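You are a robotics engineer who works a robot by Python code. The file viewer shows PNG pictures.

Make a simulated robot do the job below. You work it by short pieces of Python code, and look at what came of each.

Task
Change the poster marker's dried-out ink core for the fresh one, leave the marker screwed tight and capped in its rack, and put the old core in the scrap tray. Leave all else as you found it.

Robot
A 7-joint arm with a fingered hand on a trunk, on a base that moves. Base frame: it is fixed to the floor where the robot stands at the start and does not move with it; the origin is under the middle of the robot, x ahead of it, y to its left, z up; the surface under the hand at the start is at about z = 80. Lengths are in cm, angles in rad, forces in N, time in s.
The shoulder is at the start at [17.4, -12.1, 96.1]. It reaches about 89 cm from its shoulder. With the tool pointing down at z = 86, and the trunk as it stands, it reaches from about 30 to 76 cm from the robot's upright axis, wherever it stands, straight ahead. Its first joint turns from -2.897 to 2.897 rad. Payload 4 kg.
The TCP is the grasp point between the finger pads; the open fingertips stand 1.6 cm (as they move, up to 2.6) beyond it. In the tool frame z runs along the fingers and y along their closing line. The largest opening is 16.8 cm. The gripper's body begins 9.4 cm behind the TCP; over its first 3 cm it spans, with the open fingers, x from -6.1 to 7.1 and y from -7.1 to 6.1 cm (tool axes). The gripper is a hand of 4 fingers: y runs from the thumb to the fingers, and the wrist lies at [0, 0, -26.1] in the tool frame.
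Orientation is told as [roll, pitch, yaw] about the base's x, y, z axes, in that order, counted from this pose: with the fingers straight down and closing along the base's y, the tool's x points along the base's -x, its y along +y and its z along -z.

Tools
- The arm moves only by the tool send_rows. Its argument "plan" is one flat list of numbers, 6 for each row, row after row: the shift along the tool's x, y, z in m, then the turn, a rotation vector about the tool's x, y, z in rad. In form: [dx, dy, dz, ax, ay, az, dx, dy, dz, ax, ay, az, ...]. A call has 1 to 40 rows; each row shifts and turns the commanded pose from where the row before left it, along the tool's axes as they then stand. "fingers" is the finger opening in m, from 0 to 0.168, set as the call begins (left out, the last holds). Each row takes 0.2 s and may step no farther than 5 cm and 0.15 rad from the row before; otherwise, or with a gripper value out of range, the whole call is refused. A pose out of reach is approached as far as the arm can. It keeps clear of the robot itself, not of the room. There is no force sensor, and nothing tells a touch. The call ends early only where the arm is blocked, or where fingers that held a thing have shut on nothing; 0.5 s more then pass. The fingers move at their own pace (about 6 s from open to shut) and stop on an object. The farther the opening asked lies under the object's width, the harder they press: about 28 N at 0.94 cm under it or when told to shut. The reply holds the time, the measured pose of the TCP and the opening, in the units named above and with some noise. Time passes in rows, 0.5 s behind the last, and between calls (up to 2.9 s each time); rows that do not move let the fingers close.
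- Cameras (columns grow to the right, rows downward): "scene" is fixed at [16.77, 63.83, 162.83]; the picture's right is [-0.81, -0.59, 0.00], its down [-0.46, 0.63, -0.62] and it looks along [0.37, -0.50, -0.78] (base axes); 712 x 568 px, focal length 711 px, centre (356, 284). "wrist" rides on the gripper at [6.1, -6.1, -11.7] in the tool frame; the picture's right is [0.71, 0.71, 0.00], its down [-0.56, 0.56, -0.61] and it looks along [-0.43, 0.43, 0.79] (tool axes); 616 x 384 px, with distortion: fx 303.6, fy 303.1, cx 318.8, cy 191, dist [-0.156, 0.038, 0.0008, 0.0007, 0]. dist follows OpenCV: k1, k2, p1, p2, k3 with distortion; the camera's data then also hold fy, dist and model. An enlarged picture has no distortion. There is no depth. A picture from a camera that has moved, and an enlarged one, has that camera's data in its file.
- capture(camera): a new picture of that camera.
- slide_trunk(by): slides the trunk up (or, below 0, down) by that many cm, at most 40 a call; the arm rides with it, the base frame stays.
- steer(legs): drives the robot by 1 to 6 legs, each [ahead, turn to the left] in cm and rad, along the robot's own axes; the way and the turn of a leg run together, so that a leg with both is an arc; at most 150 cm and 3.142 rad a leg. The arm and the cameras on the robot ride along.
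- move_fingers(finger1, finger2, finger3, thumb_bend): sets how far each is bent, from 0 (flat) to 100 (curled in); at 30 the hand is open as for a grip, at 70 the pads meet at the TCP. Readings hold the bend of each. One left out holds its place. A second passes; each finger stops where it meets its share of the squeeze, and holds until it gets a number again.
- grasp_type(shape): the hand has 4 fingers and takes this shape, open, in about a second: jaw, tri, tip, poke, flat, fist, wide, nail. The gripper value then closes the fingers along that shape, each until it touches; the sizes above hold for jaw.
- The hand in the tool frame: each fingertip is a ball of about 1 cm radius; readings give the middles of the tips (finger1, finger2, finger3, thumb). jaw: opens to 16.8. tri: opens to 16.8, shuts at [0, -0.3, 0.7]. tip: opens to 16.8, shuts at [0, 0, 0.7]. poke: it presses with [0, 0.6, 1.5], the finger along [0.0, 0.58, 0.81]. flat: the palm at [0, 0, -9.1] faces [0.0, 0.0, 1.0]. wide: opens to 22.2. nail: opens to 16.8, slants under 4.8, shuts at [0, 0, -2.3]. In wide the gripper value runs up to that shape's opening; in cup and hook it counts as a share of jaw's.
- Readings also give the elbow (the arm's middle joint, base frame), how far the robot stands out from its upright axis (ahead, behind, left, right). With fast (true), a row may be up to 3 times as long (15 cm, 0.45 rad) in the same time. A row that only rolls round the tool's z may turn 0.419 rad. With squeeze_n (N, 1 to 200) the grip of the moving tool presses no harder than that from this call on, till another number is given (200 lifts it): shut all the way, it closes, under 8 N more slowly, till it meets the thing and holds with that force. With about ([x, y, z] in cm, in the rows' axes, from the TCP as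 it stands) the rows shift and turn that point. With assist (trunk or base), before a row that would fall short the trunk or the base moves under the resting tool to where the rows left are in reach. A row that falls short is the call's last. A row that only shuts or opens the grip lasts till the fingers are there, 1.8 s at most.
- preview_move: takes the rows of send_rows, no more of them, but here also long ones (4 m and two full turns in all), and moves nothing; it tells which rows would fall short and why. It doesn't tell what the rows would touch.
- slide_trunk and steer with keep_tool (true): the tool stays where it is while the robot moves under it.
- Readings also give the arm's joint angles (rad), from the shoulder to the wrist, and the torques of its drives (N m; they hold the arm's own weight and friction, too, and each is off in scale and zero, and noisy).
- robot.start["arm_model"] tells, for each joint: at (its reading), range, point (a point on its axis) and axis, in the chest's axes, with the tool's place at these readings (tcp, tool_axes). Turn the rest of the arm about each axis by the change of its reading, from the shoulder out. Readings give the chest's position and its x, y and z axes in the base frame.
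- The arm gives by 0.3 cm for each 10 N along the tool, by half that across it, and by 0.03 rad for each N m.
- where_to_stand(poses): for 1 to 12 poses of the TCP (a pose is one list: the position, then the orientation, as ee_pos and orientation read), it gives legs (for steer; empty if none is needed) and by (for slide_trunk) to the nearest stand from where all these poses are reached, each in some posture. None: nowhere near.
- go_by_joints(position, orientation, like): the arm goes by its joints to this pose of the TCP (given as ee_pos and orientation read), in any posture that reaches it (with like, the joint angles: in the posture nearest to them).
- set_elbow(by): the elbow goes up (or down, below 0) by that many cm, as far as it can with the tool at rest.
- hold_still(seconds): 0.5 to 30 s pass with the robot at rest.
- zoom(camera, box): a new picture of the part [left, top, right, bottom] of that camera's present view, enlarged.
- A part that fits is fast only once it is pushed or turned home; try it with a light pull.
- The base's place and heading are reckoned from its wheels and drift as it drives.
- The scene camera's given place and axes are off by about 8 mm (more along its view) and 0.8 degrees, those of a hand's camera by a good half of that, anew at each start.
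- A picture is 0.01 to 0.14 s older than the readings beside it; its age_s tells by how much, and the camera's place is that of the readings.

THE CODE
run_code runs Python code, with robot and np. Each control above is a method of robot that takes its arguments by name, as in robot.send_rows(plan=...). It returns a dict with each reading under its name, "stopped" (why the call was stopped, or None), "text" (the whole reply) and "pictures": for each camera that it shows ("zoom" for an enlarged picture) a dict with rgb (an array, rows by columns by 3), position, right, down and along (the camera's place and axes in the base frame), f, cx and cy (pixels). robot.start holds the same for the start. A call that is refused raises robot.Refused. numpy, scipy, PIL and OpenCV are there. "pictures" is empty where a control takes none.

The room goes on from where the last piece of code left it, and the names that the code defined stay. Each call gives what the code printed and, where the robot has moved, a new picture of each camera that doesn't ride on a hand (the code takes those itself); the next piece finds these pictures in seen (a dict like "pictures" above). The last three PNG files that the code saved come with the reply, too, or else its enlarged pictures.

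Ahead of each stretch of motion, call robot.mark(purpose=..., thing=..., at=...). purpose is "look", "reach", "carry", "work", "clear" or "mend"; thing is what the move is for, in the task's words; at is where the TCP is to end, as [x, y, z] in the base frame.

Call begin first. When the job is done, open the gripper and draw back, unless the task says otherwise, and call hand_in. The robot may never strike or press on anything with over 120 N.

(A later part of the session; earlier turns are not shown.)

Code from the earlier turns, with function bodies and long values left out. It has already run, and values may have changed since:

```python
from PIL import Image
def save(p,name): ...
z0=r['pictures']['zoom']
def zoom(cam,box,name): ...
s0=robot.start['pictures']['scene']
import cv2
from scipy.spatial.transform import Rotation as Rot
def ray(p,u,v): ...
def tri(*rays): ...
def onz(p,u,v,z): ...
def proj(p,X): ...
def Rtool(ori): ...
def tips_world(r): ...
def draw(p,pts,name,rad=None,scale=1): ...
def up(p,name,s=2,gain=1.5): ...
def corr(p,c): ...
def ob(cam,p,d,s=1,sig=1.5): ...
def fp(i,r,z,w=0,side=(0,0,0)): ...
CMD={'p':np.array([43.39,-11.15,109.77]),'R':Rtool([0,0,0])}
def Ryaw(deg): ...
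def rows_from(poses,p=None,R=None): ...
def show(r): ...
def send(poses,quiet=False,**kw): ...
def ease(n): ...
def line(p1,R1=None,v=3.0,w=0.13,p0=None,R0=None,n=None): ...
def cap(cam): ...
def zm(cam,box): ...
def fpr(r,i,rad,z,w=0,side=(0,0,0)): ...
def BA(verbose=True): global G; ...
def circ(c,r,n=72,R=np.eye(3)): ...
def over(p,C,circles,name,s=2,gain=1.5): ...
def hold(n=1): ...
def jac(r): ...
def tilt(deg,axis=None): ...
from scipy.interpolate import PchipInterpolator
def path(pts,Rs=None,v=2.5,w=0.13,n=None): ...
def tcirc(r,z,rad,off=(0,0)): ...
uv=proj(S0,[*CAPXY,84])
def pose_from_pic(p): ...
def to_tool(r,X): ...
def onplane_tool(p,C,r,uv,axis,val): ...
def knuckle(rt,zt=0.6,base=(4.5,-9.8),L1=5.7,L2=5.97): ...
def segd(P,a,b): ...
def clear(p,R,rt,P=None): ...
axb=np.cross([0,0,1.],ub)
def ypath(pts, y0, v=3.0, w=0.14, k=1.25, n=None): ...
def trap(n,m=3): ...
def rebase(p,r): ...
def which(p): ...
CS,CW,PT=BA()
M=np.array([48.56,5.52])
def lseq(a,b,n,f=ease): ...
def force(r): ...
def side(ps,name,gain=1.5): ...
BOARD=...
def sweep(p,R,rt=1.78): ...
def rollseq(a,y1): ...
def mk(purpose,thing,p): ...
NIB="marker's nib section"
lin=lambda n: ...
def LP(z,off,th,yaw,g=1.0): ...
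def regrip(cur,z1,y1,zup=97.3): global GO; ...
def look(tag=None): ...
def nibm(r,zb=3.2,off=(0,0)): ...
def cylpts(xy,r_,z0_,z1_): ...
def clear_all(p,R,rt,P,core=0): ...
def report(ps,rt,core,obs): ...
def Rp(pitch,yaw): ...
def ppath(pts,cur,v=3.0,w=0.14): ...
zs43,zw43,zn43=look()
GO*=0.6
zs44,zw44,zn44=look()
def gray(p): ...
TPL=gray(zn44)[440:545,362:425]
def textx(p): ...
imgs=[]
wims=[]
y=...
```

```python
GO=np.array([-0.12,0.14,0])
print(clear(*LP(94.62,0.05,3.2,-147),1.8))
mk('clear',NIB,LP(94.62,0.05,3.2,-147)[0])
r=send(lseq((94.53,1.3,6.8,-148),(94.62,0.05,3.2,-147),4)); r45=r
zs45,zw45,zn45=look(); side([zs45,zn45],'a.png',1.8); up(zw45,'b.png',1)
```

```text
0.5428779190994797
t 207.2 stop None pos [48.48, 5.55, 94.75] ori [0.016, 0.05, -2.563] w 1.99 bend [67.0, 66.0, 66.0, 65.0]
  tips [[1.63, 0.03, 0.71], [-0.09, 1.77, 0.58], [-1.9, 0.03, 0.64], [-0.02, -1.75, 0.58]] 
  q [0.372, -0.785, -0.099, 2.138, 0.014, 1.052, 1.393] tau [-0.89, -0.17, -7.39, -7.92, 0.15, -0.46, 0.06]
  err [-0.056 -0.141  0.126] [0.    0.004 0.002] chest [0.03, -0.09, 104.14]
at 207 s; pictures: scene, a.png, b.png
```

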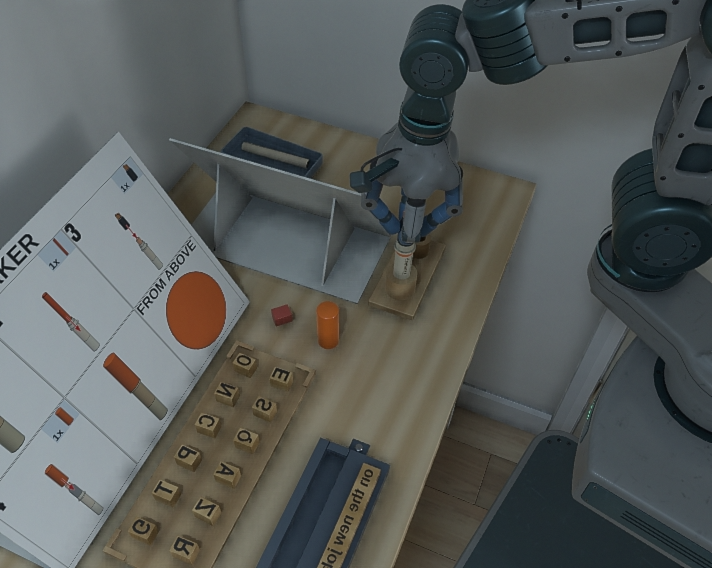

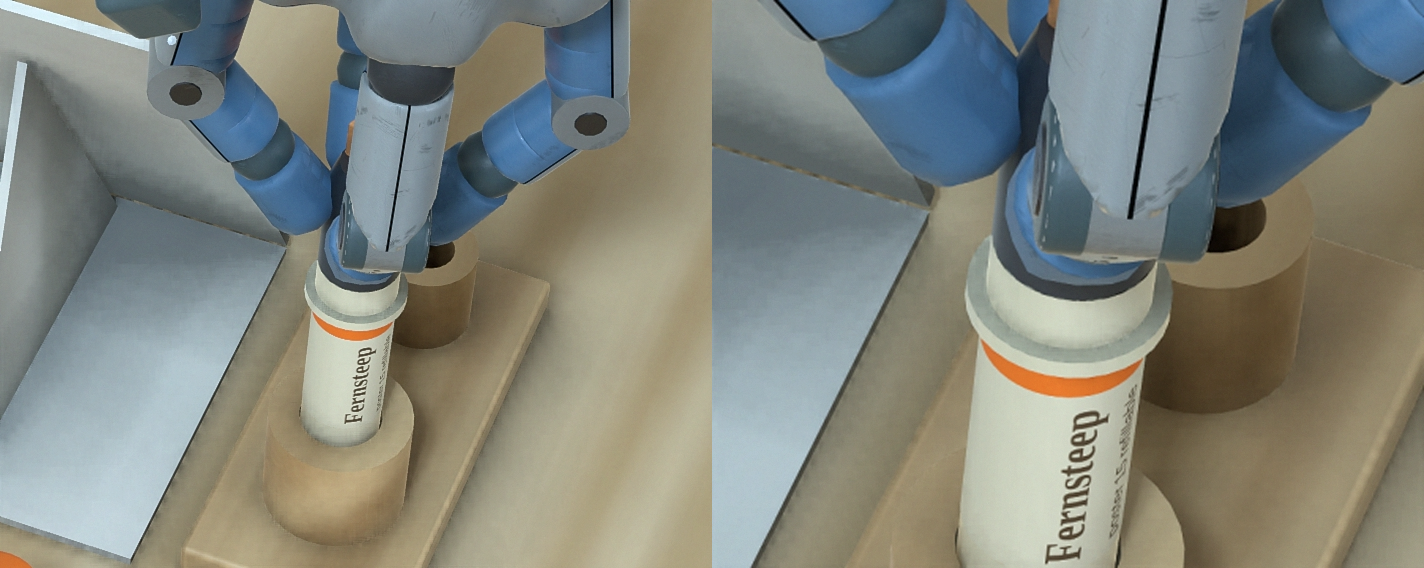

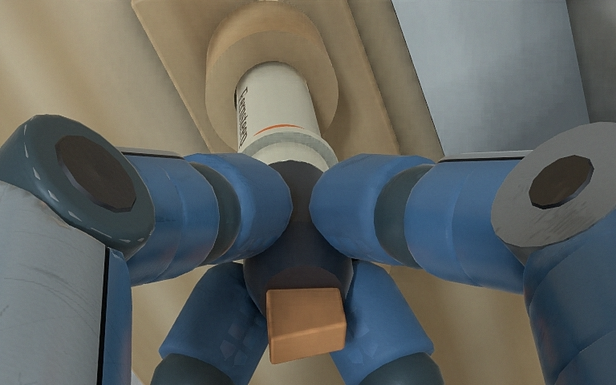

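```python
zcap=zm('scene',[uv[0]-40,uv[1]-25,uv[0]+40,uv[1]+40]); print(onz(corr(zcap,CS),353,105,87.15))
pl,Rl=LP(94.28,0.12,3.2,-147);print(clear(pl,Rl,1.8),clear(pl,Rl,2.3),clear(pl,Rl,2.8))
assert min(clear(pl,Rl,x) for x in (1.8,2.3,2.8))>0.3
mk('clear',NIB,[*M,99])
r=send(line(pl,Rl,n=2),quiet=True)
r=send(hold(1),fingers=0.036)
CAP="marker's cap";CAPXY=onz(corr(zcap,CS),353,105,87.15)[:2]
def tpath(pts,cur,v=2.4):
    # x,y,z,tilt away from board,yaw
    P=np.array([[*CMD['p'],*cur]]+[list(p) for p in pts],float);D=np.diff(P,axis=0)
    seg=np.maximum(np.linalg.norm(D[:,:3],axis=1)/v,np.radians(np.linalg.norm(D[:,3:],axis=1))/0.14)
    s=np.r_[0,np.cumsum(seg)];f=PchipInterpolator(s,P);n=int(np.ceil(s[-1]))+2
    while True:
        X=f(trap(n)*s[-1]);D=np.diff(np.r_[P[:1],X],axis=0)
        if np.radians(np.linalg.norm(D[:,3:],axis=1)).max()<0.149 and np.linalg.norm(D[:,:3],axis=1).max()<v*1.3: break
        n+=1
    return [(x[:3],tilt(x[3],axb)@Ryaw(x[4])) for x in X]
ps=tpath([[48.55,5.75,99.3,2,-132],[49.6,10.5,100,0.5,-100],[51.4,16.8,96,0,-62],[*CAPXY,90.3,0,-36],[*CAPXY,86.1,0,-33]],(3.2,-147))
MK2=np.vstack([cylpts(M,0.85,95,97),cylpts(M,1.2,91,94.6),cylpts(M,1.5,85,90.2)])
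print(len(ps));report(ps,3.2,0,dict(board=BOARD,marker=MK2,cap=cylpts(CAPXY,1.45,80,87.2)))
zs46,zw46,zn46=look(); side([zs46,zn46],'a.png',1.8)
```

```text
[51.936 18.333 87.15 ]
0.49768890660468545 0.5277728885788056 0.5499581316160016
t 209.1 stop None pos [48.48, 5.45, 94.32] ori [0.018, 0.053, -2.563] w 3.66 bend [62.0, 61.0, 61.0, 61.0]
  tips [[2.69, 0.02, 0.63], [-0.05, 2.75, 0.62], [-2.79, 0.01, 0.56], [0.04, -2.64, 0.73]] 
  q [0.374, -0.789, -0.101, 2.154, 0.017, 1.035, 1.393] tau [-0.56, -0.12, -7.09, -6.56, 0.09, -0.1, 0.05]
  err [ 0.012 -0.224  0.036] [ 0.    -0.     0.002] chest [0.04, -0.09, 104.13]
21
board [ 0.665  4.168 11.275 10.979]
marker [ 0.792  3.852  8.503 12.297]
cap [ 0.715  4.788 11.956 17.444]
at 209 s; pictures: scene, a.png
```

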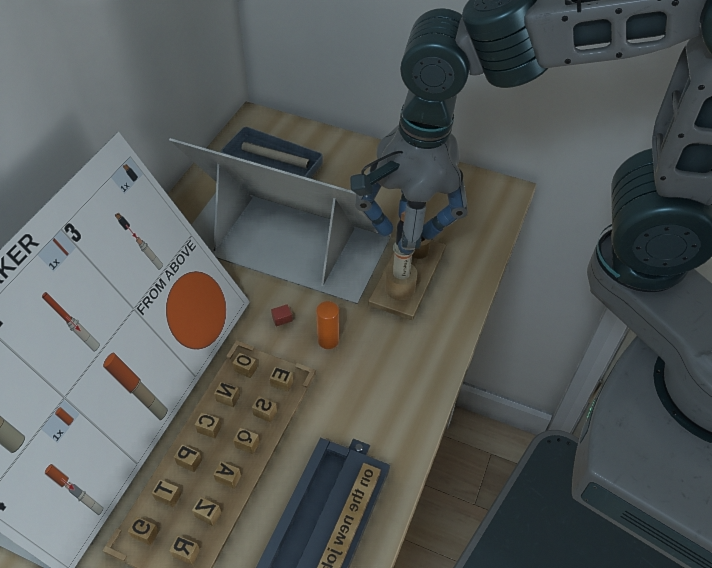

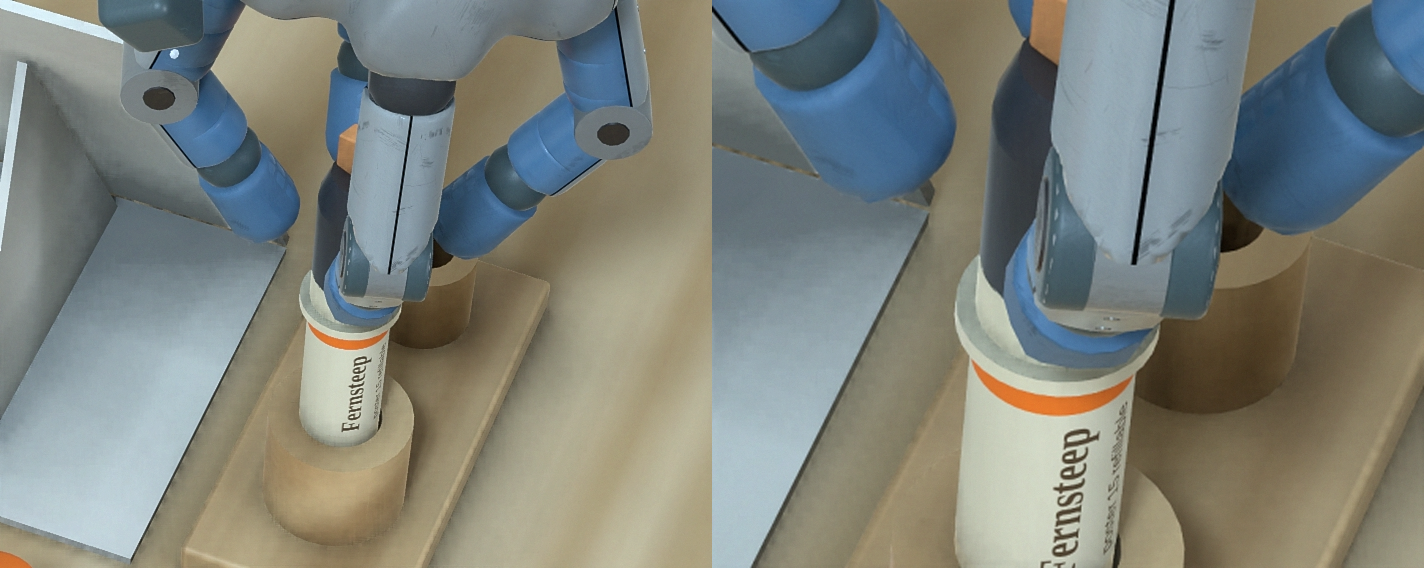

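```python
mk('reach',CAP,[*CAPXY,86.1])
r=send(ps,fingers=0.044)
assert not r['stopped']
e=np.array([*CAPXY,86.1])-np.array(r['ee_pos']); assert np.linalg.norm(e)<0.4
p0=CMD['p']+0.6*e
r=send([(p0,CMD['R'])]*7,fingers=0.0,squeeze_n=28)
assert 2.2<r['gripper_width']<3.2
t=np.array(r['fingertips']);GO=np.array([(t[0,0]+t[2,0])/2,(t[1,1]+t[3,1])/2,0]);print(GO)
mk('carry',CAP,[*M,104])
pe=LP(104.0,0,0,-25)[0]
ps=ypath([[*p0[:2],92,-33],[50.2,16.3,101,-30],[48.6,9.5,104.8,-26],[*pe,-25]],-33,v=2.6)
report(ps,2.1,6.2,dict(board=BOARD,marker=MK2))
r=send(ps); r47=r
zs47=zm('scene',[360,150,460,265]); zw47=rebase(zm('wrist',[270,50,400,230]),r)
cs=[tcirc(r,-1.0,1.42),tcirc(r,6.1,1.45),circ([*M,90.2],1.5),circ([*M,91.2],1.18),circ([*M,95.3],0.85)]
over(zs47,CS,cs,'a.png',2,1.8); over(zw47,CW,cs,'b.png',2,1.8)
```

```text
t 213.7 stop None pos [51.82, 18.31, 86.16] ori [-0.006, 0.003, -0.576] w 4.44 bend [60.0, 60.0, 60.0, 59.0]
  tips [[3.2, -0.02, 0.71], [0.06, 3.1, 0.73], [-3.18, -0.07, 0.54], [-0.02, -3.09, 0.73]] 
  q [0.335, -1.0, 0.4, 1.819, -0.002, 0.929, -0.328] tau [-0.46, -0.4, -12.61, -6.0, 0.03, -0.06, 0.11]
  err [-0.116 -0.023  0.06 ] [-0.003  0.006 -0.   ] chest [0.11, -0.07, 104.0]
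t 216.3 stop None pos [51.93, 18.25, 86.29] ori [-0.004, 0.003, -0.576] w 2.4 bend [65.0, 64.0, 65.0, 64.0]
  tips [[2.17, -0.01, 0.62], [-0.06, 2.28, 0.75], [-2.13, 0.04, 0.59], [0.01, -1.88, 0.55]] 
  q [0.335, -0.997, 0.401, 1.815, -0.002, 0.93, -0.332] tau [-0.53, -0.12, -12.27, -6.22, -0.01, 0.05, 0.05]
  err [-0.075 -0.096  0.226] [-0.002  0.005 -0.   ] chest [0.11, -0.07, 104.0]
[0.02 0.2  0.  ]
board [ 5.568  4.273 11.32  11.54   4.12 ]
marker [ 5.176  5.579  8.641 12.871  0.555]
t 219.6 stop None pos [48.51, 5.32, 103.98] ori [-0.002, 0.005, -0.436] w 2.4 bend [65.0, 64.0, 65.0, 64.0]
  tips [[1.99, 0.04, 0.62], [-0.12, 2.08, 0.58], [-2.02, -0.04, 0.56], [0.01, -1.88, 0.55]] 
  q [0.501, -0.939, -0.054, 1.756, -0.016, 1.445, -0.682] tau [-0.02, -0.5, -7.47, -7.71, -0.06, -0.01, 0.02]
  err [ 0.016 -0.01  -0.02 ] [0.    0.005 0.   ] chest [0.1, -0.07, 104.0]
at 220 s; pictures: scene, a.png, b.png
```

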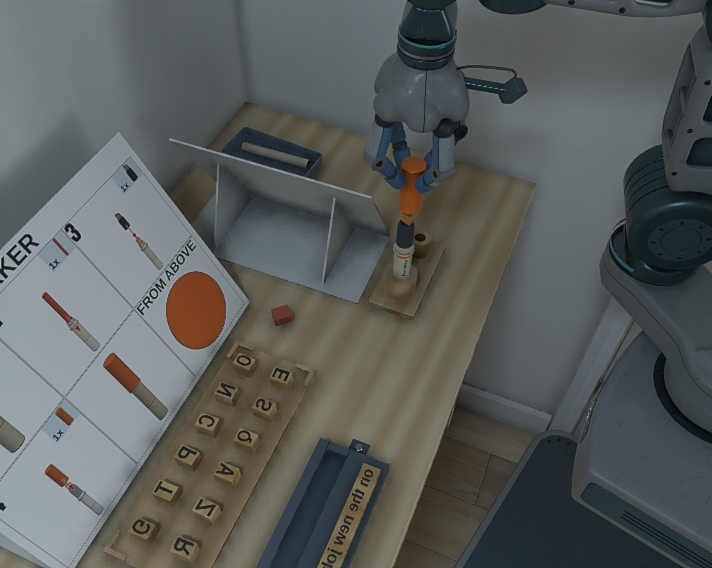

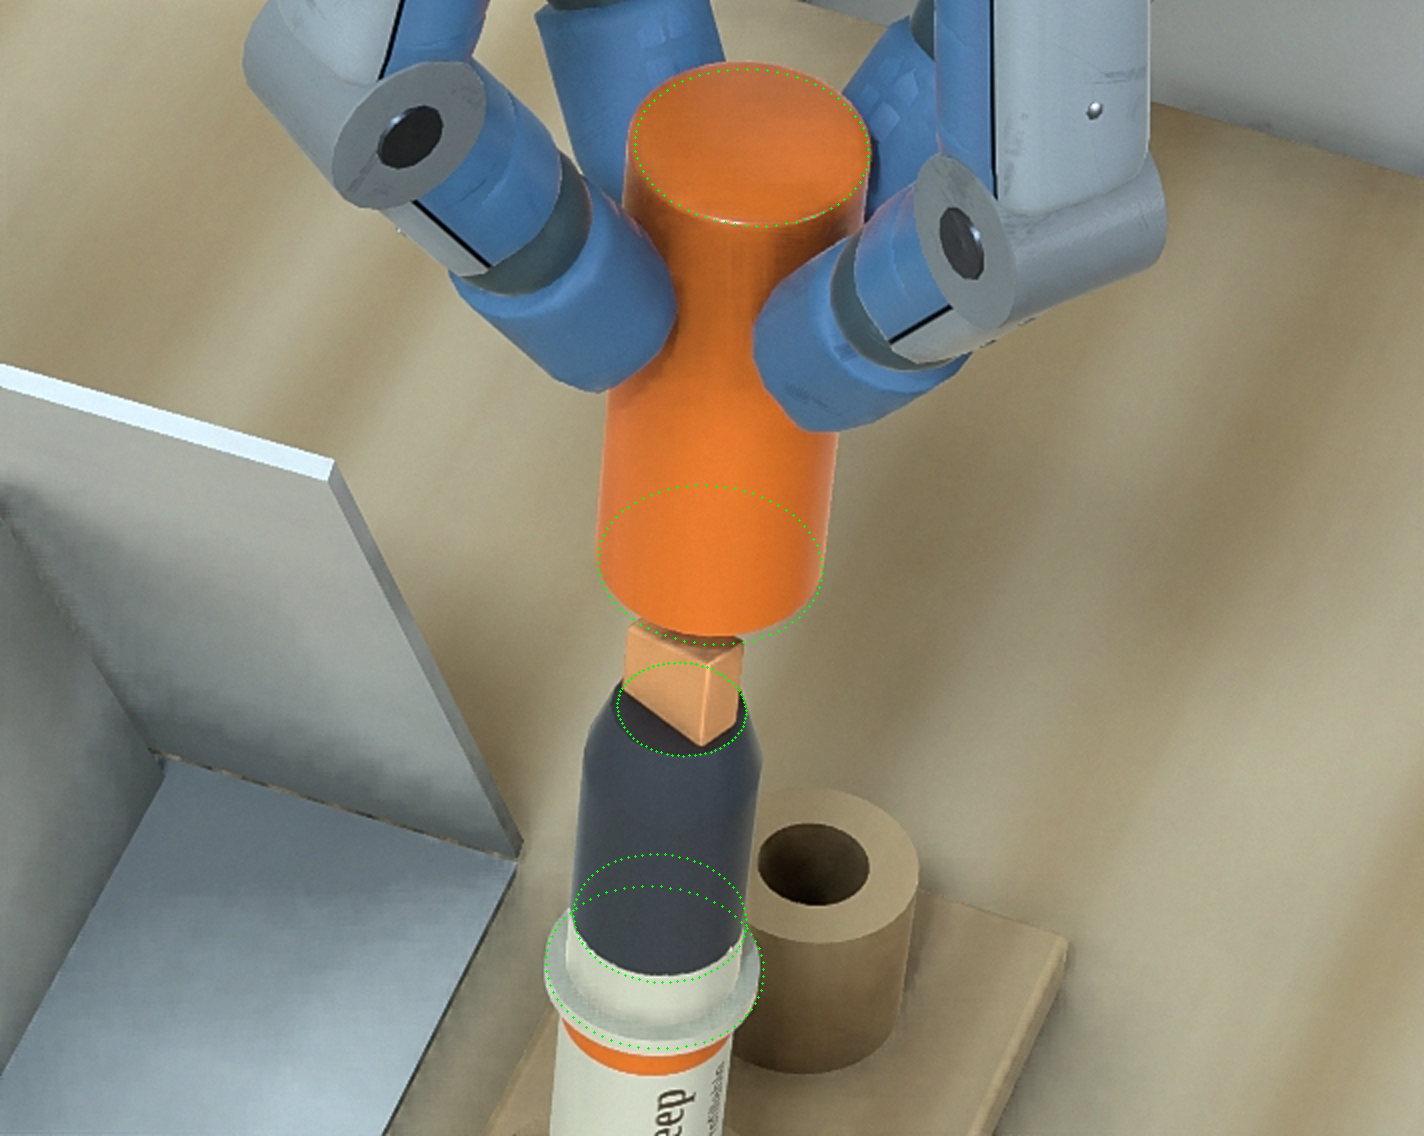

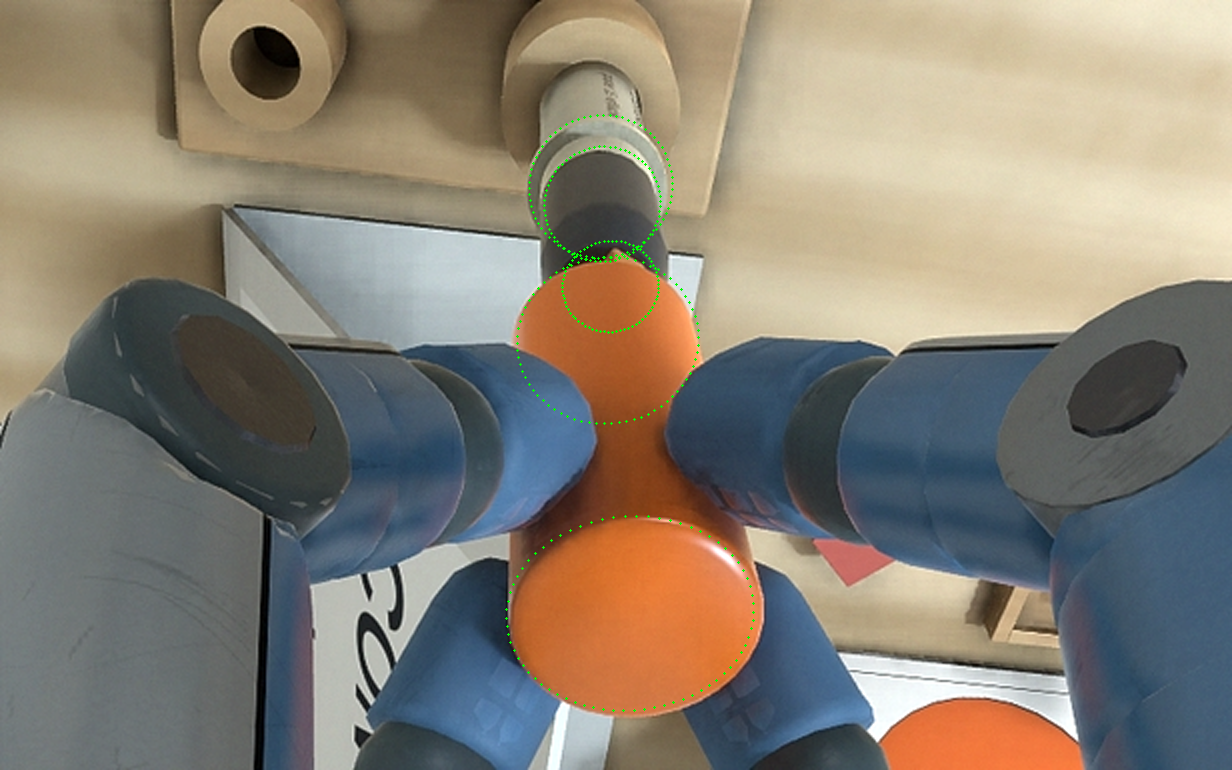

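```python
p0=CMD['p']+[0.1,0.17,0]
mk('work',CAP,[p0[0],p0[1],96.1])
ps=ypath([[p0[0],p0[1],102.5,-25],[p0[0],p0[1],97.0,-25]],-25,v=0.9)
r=send(ps); r48=r
zs48,zw48,zn48=look(); side([zs48,zn48],'a.png',1.6); up(zw48,'b.png',1)
```

```text
t 222.2 stop None pos [48.55, 5.37, 97.28] ori [0.0, 0.005, -0.431] w 2.38 bend [65.0, 64.0, 65.0, 65.0]
  tips [[2.11, 0.03, 0.6], [-0.12, 2.08, 0.58], [-2.02, -0.04, 0.56], [0.04, -1.95, 0.63]] 
  q [0.525, -0.974, -0.003, 1.943, -0.007, 1.21, -0.686] tau [-0.15, -0.42, -7.83, -6.87, 0.11, -0.03, 0.02]
  err [-0.044 -0.13   0.28 ] [0.002 0.005 0.005] chest [0.11, -0.07, 104.0]
at 222 s; pictures: scene, a.png, b.png
```

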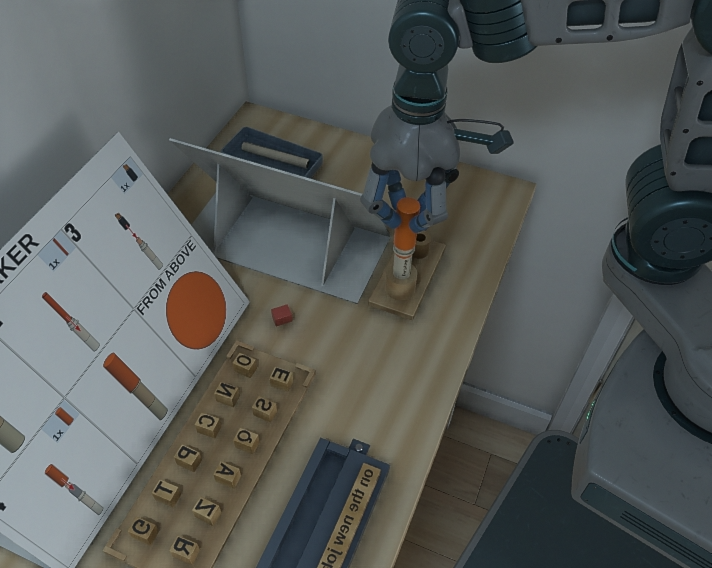

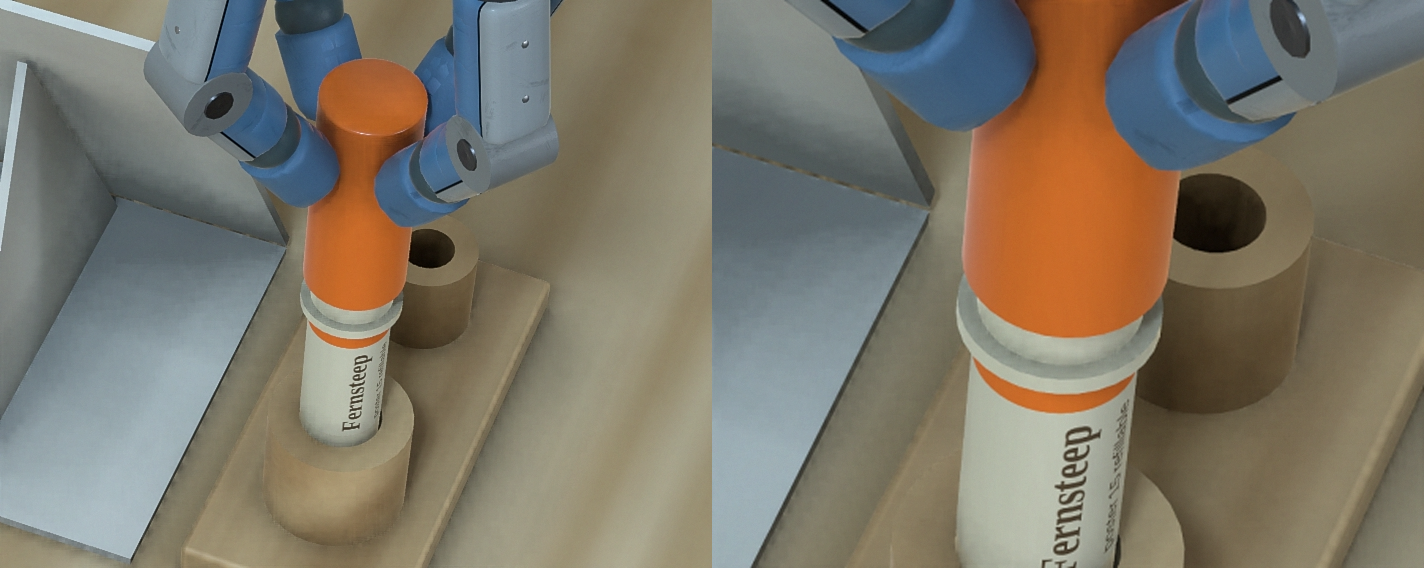

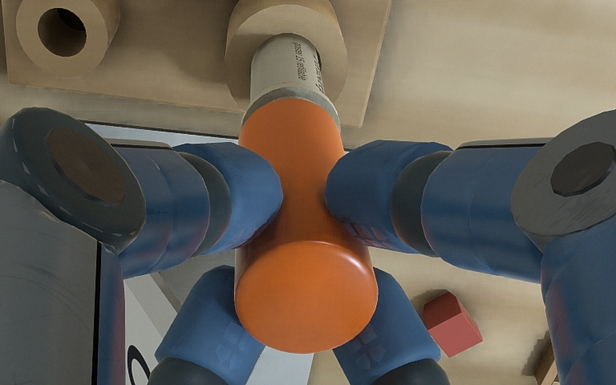

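```python
mk('work',CAP,CMD['p']+[0,0,-1.35])
r=send(line(CMD['p']+[0,0,-1.35],n=6)); r49=r
zs49,zw49,zn49=look(); side([zs49,zn49],'a.png',1.6); side([zw48,zw49],'b.png',1.5)
```

```text
t 223.9 stop None pos [48.67, 5.35, 96.27] ori [0.003, 0.003, -0.431] w 2.4 bend [65.0, 65.0, 65.0, 65.0]
  tips [[2.01, -0.01, 0.62], [-0.12, 2.08, 0.58], [-2.02, -0.04, 0.56], [-0.02, -1.93, 0.54]] 
  q [0.529, -0.974, 0.007, 1.963, -0.01, 1.171, -0.684] tau [-0.47, -0.33, -4.46, -2.66, 0.03, -0.15, 0.12]
  err [ 0.076 -0.15   0.62 ] [0.004 0.001 0.005] chest [-0.14, -0.06, 104.03]
at 224 s; pictures: scene, a.png, b.png
```

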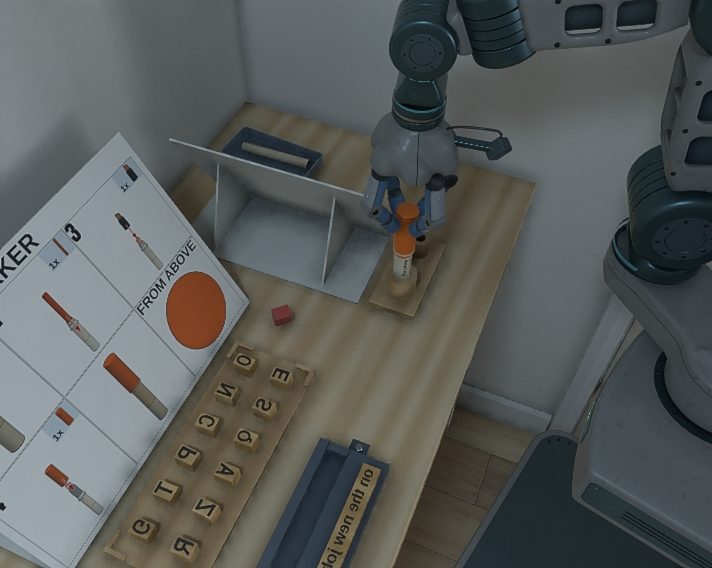

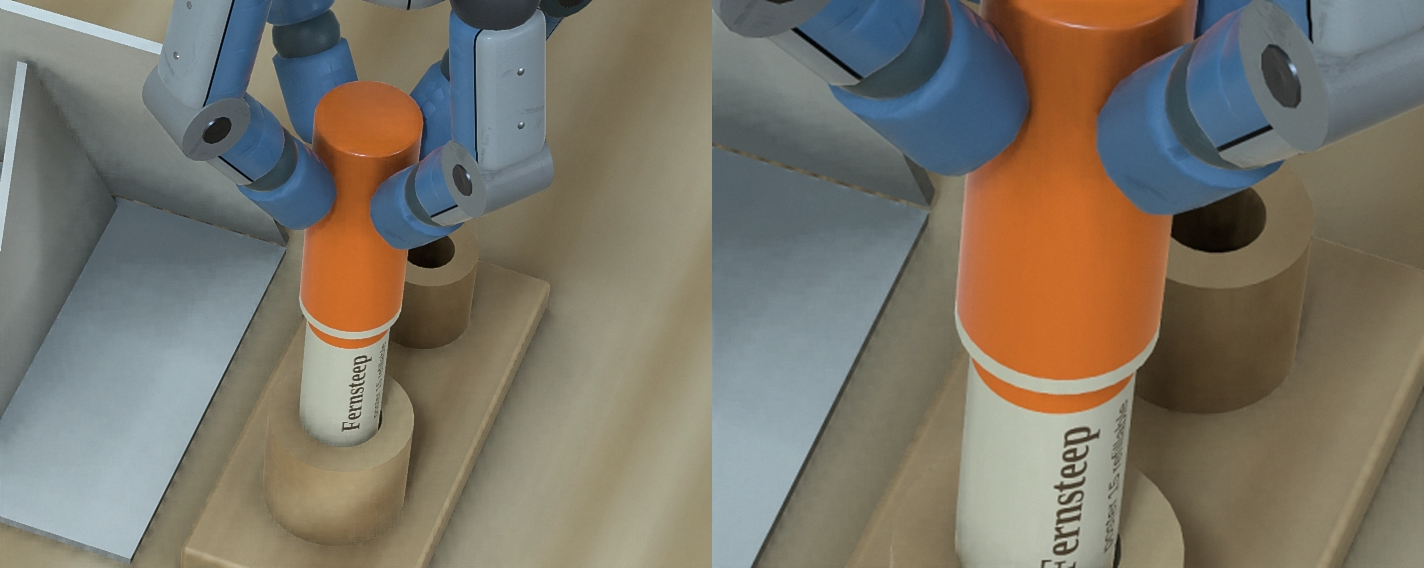

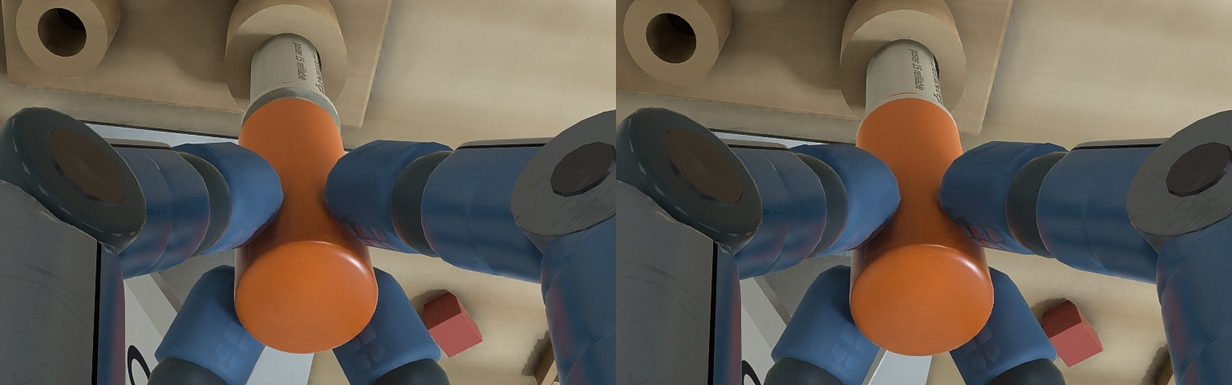

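```python
pz=np.array([48.58,5.55,96.15])
print([(y_,round(clear(pz+[0,0,0.15],Ryaw(y_),2.05),2),round(clear(pz+[0,0,0.15],Ryaw(y_),3.0),2)) for y_ in (-20,-17,-14,-11,-8)])
mk('work',CAP,pz+[0,0,0.7])
r=send(line(pz+[0,0,0.15],n=2)+line(pz+[0,0,0.7],Ryaw(-14),p0=pz+[0,0,0.15],n=3)); r50=r
zs50,zw50,zn50=look(); side([zn49,zn50],'a.png',1.6)
```

```text
[(-20, np.float64(1.55), np.float64(1.21)), (-17, np.float64(1.39), np.float64(1.04)), (-14, np.float64(1.23), np.float64(0.87)), (-11, np.float64(1.06), np.float64(0.69)), (-8, np.float64(0.9), np.float64(0.52))]
t 225.5 stop None pos [48.57, 5.42, 96.97] ori [-0.002, 0.005, -0.238] w 2.37 bend [65.0, 65.0, 65.0, 65.0]
  tips [[2.01, -0.01, 0.62], [-0.12, 2.08, 0.58], [-2.02, -0.04, 0.56], [-0.02, -1.93, 0.54]] 
  q [0.536, -0.991, 0.003, 1.941, -0.003, 1.201, -0.874] tau [-0.22, -0.38, -8.74, -6.98, 0.11, -0.07, 0.04]
  err [-0.01 -0.13  0.12] [-0.001  0.005  0.006] chest [0.03, -0.07, 103.94]
at 225 s; pictures: scene, a.png
```

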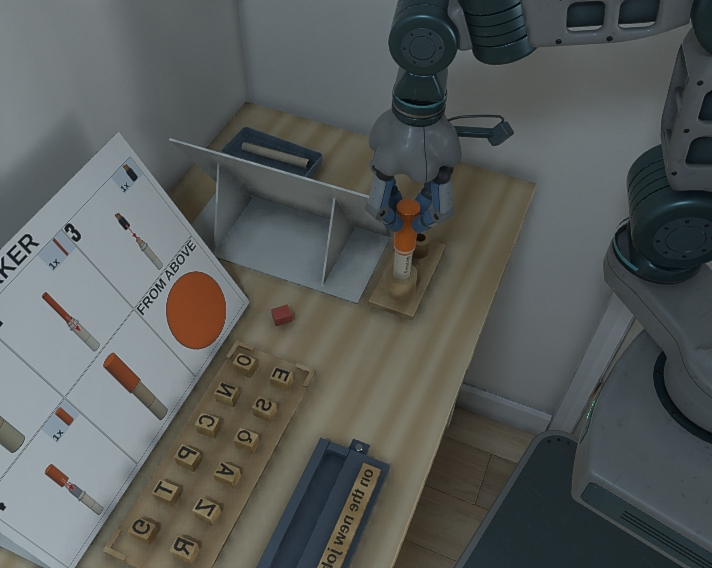

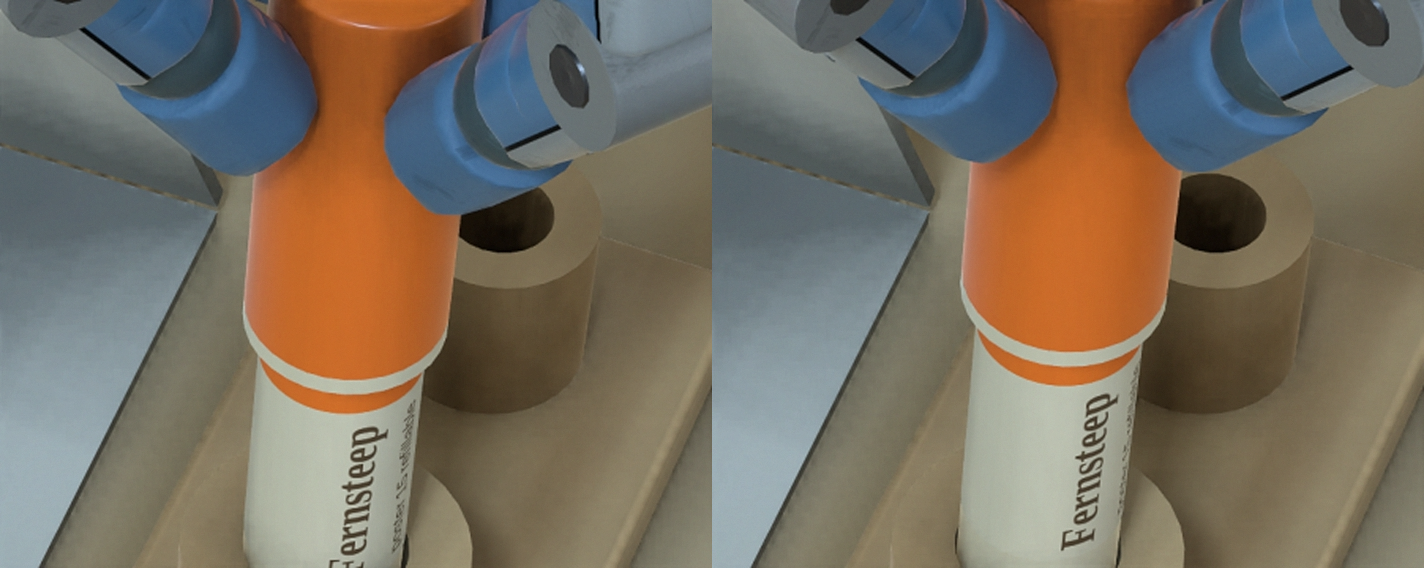

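```python
mk('carry','marker',pz)
r=send(line(pz+[0,0,0.02],Ryaw(-12),n=3))
mk('clear','marker',[44.5,-3,109])
r=send(hold(1),fingers=0.04,quiet=True)
ps=ypath([[48.5,5.5,101.5,-18],[44.5,-3,109,-18]],-12,v=2.2)
report(ps,3.2,0,dict(board=BOARD,marker=cylpts(M,1.45,90,97.4)))
r=send(ps,fingers=0.06)
zf=zm('scene',[340,170,490,330]); sf=cap('scene'); ztf=zm('scene',[215,115,335,195])
side([z0,zf],'a.png',1.4); d=np.abs(sf['rgb'].astype(float)-s0['rgb'].astype(float)); Image.fromarray(np.clip(d*3,0,255).astype(np.uint8)).save('b.png'); up(ztf,'c.png',1)
```

```text
t 226.6 stop None pos [48.57, 5.45, 96.27] ori [-0.002, 0.005, -0.209] w 2.4 bend [65.0, 65.0, 65.0, 65.0]
  tips [[2.01, -0.01, 0.62], [-0.12, 2.08, 0.58], [-2.02, -0.04, 0.56], [-0.02, -1.93, 0.54]] 
  q [0.541, -0.995, 0.014, 1.953, -0.007, 1.18, -0.902] tau [-0.16, -0.18, -8.21, -6.67, -0.04, 0.0, 0.09]
  err [-0.01 -0.1   0.1 ] [-0.001  0.005  0.   ] chest [0.02, -0.06, 103.95]
board [ 0.915  5.768 16.227 17.977]
marker [ 0.76   5.391 12.42  18.052]
t 230.3 stop None pos [44.64, -3.11, 109.18] ori [-0.001, 0.004, -0.306] w 6.13 bend [56.0, 56.0, 56.0, 55.0]
  tips [[4.05, 0.03, 0.69], [0.03, 4.01, 0.68], [-3.85, 0.0, 0.63], [-0.04, -3.97, 0.59]] 
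  q [0.684, -0.967, -0.197, 1.728, 0.028, 1.613, -1.009] tau [-0.26, 0.22, -5.58, -7.06, 0.03, 0.07, 0.01]
  err [ 0.14 -0.11  0.18] [0.    0.004 0.008] chest [0.04, 0.05, 104.14]
at 230 s; pictures: scene, a.png, b.png, c.png
```

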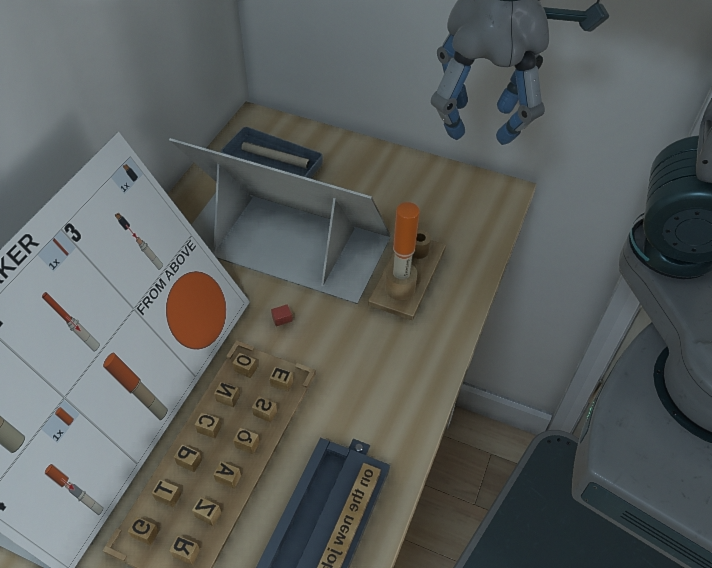

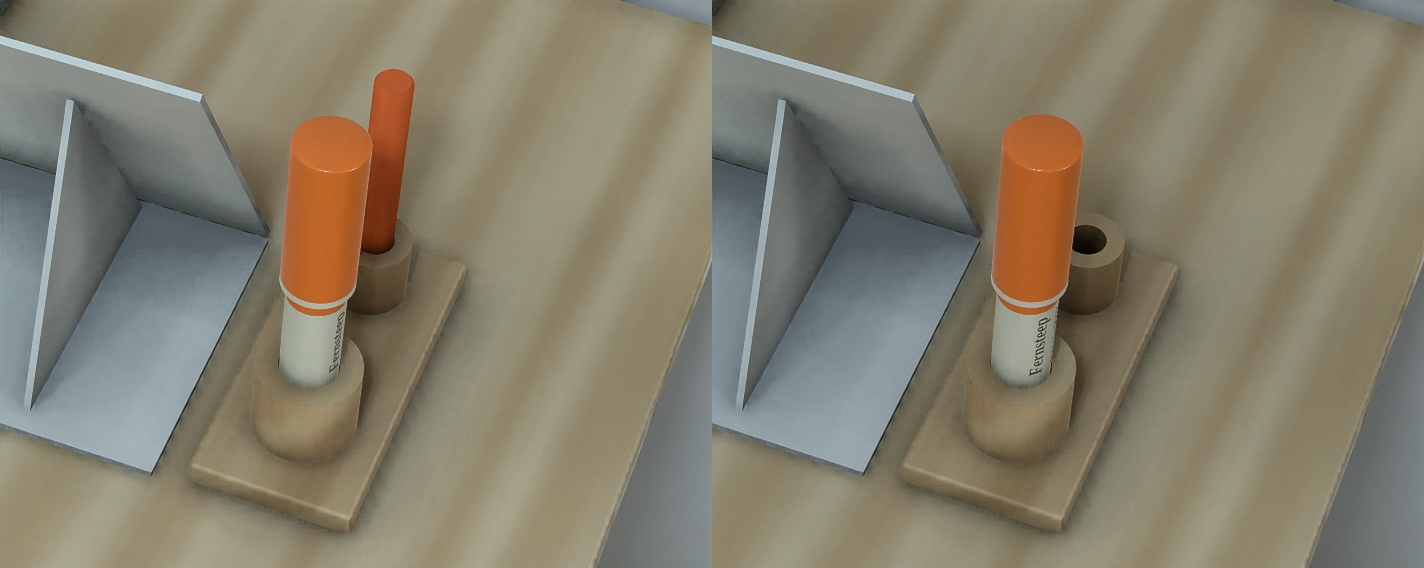

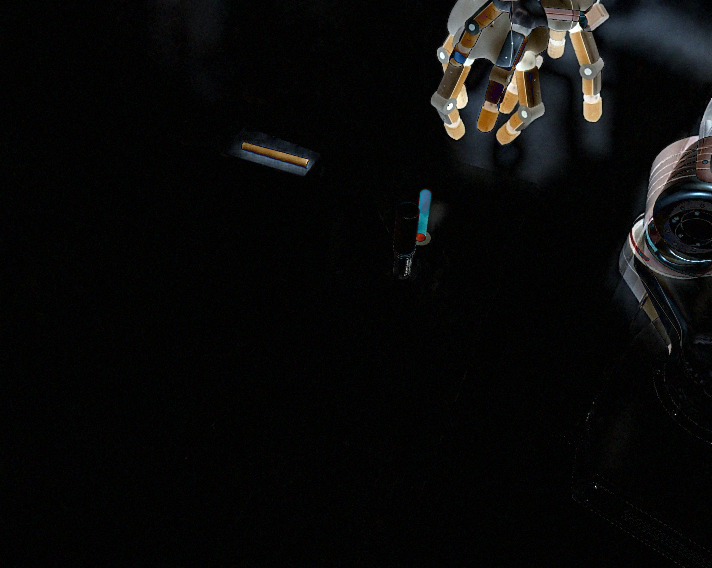

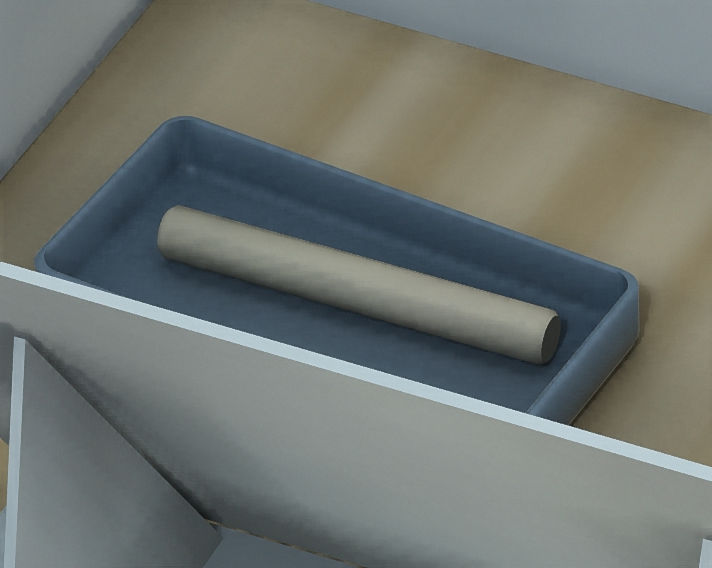

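Request:
hand_in()

```text
Handed in.
```

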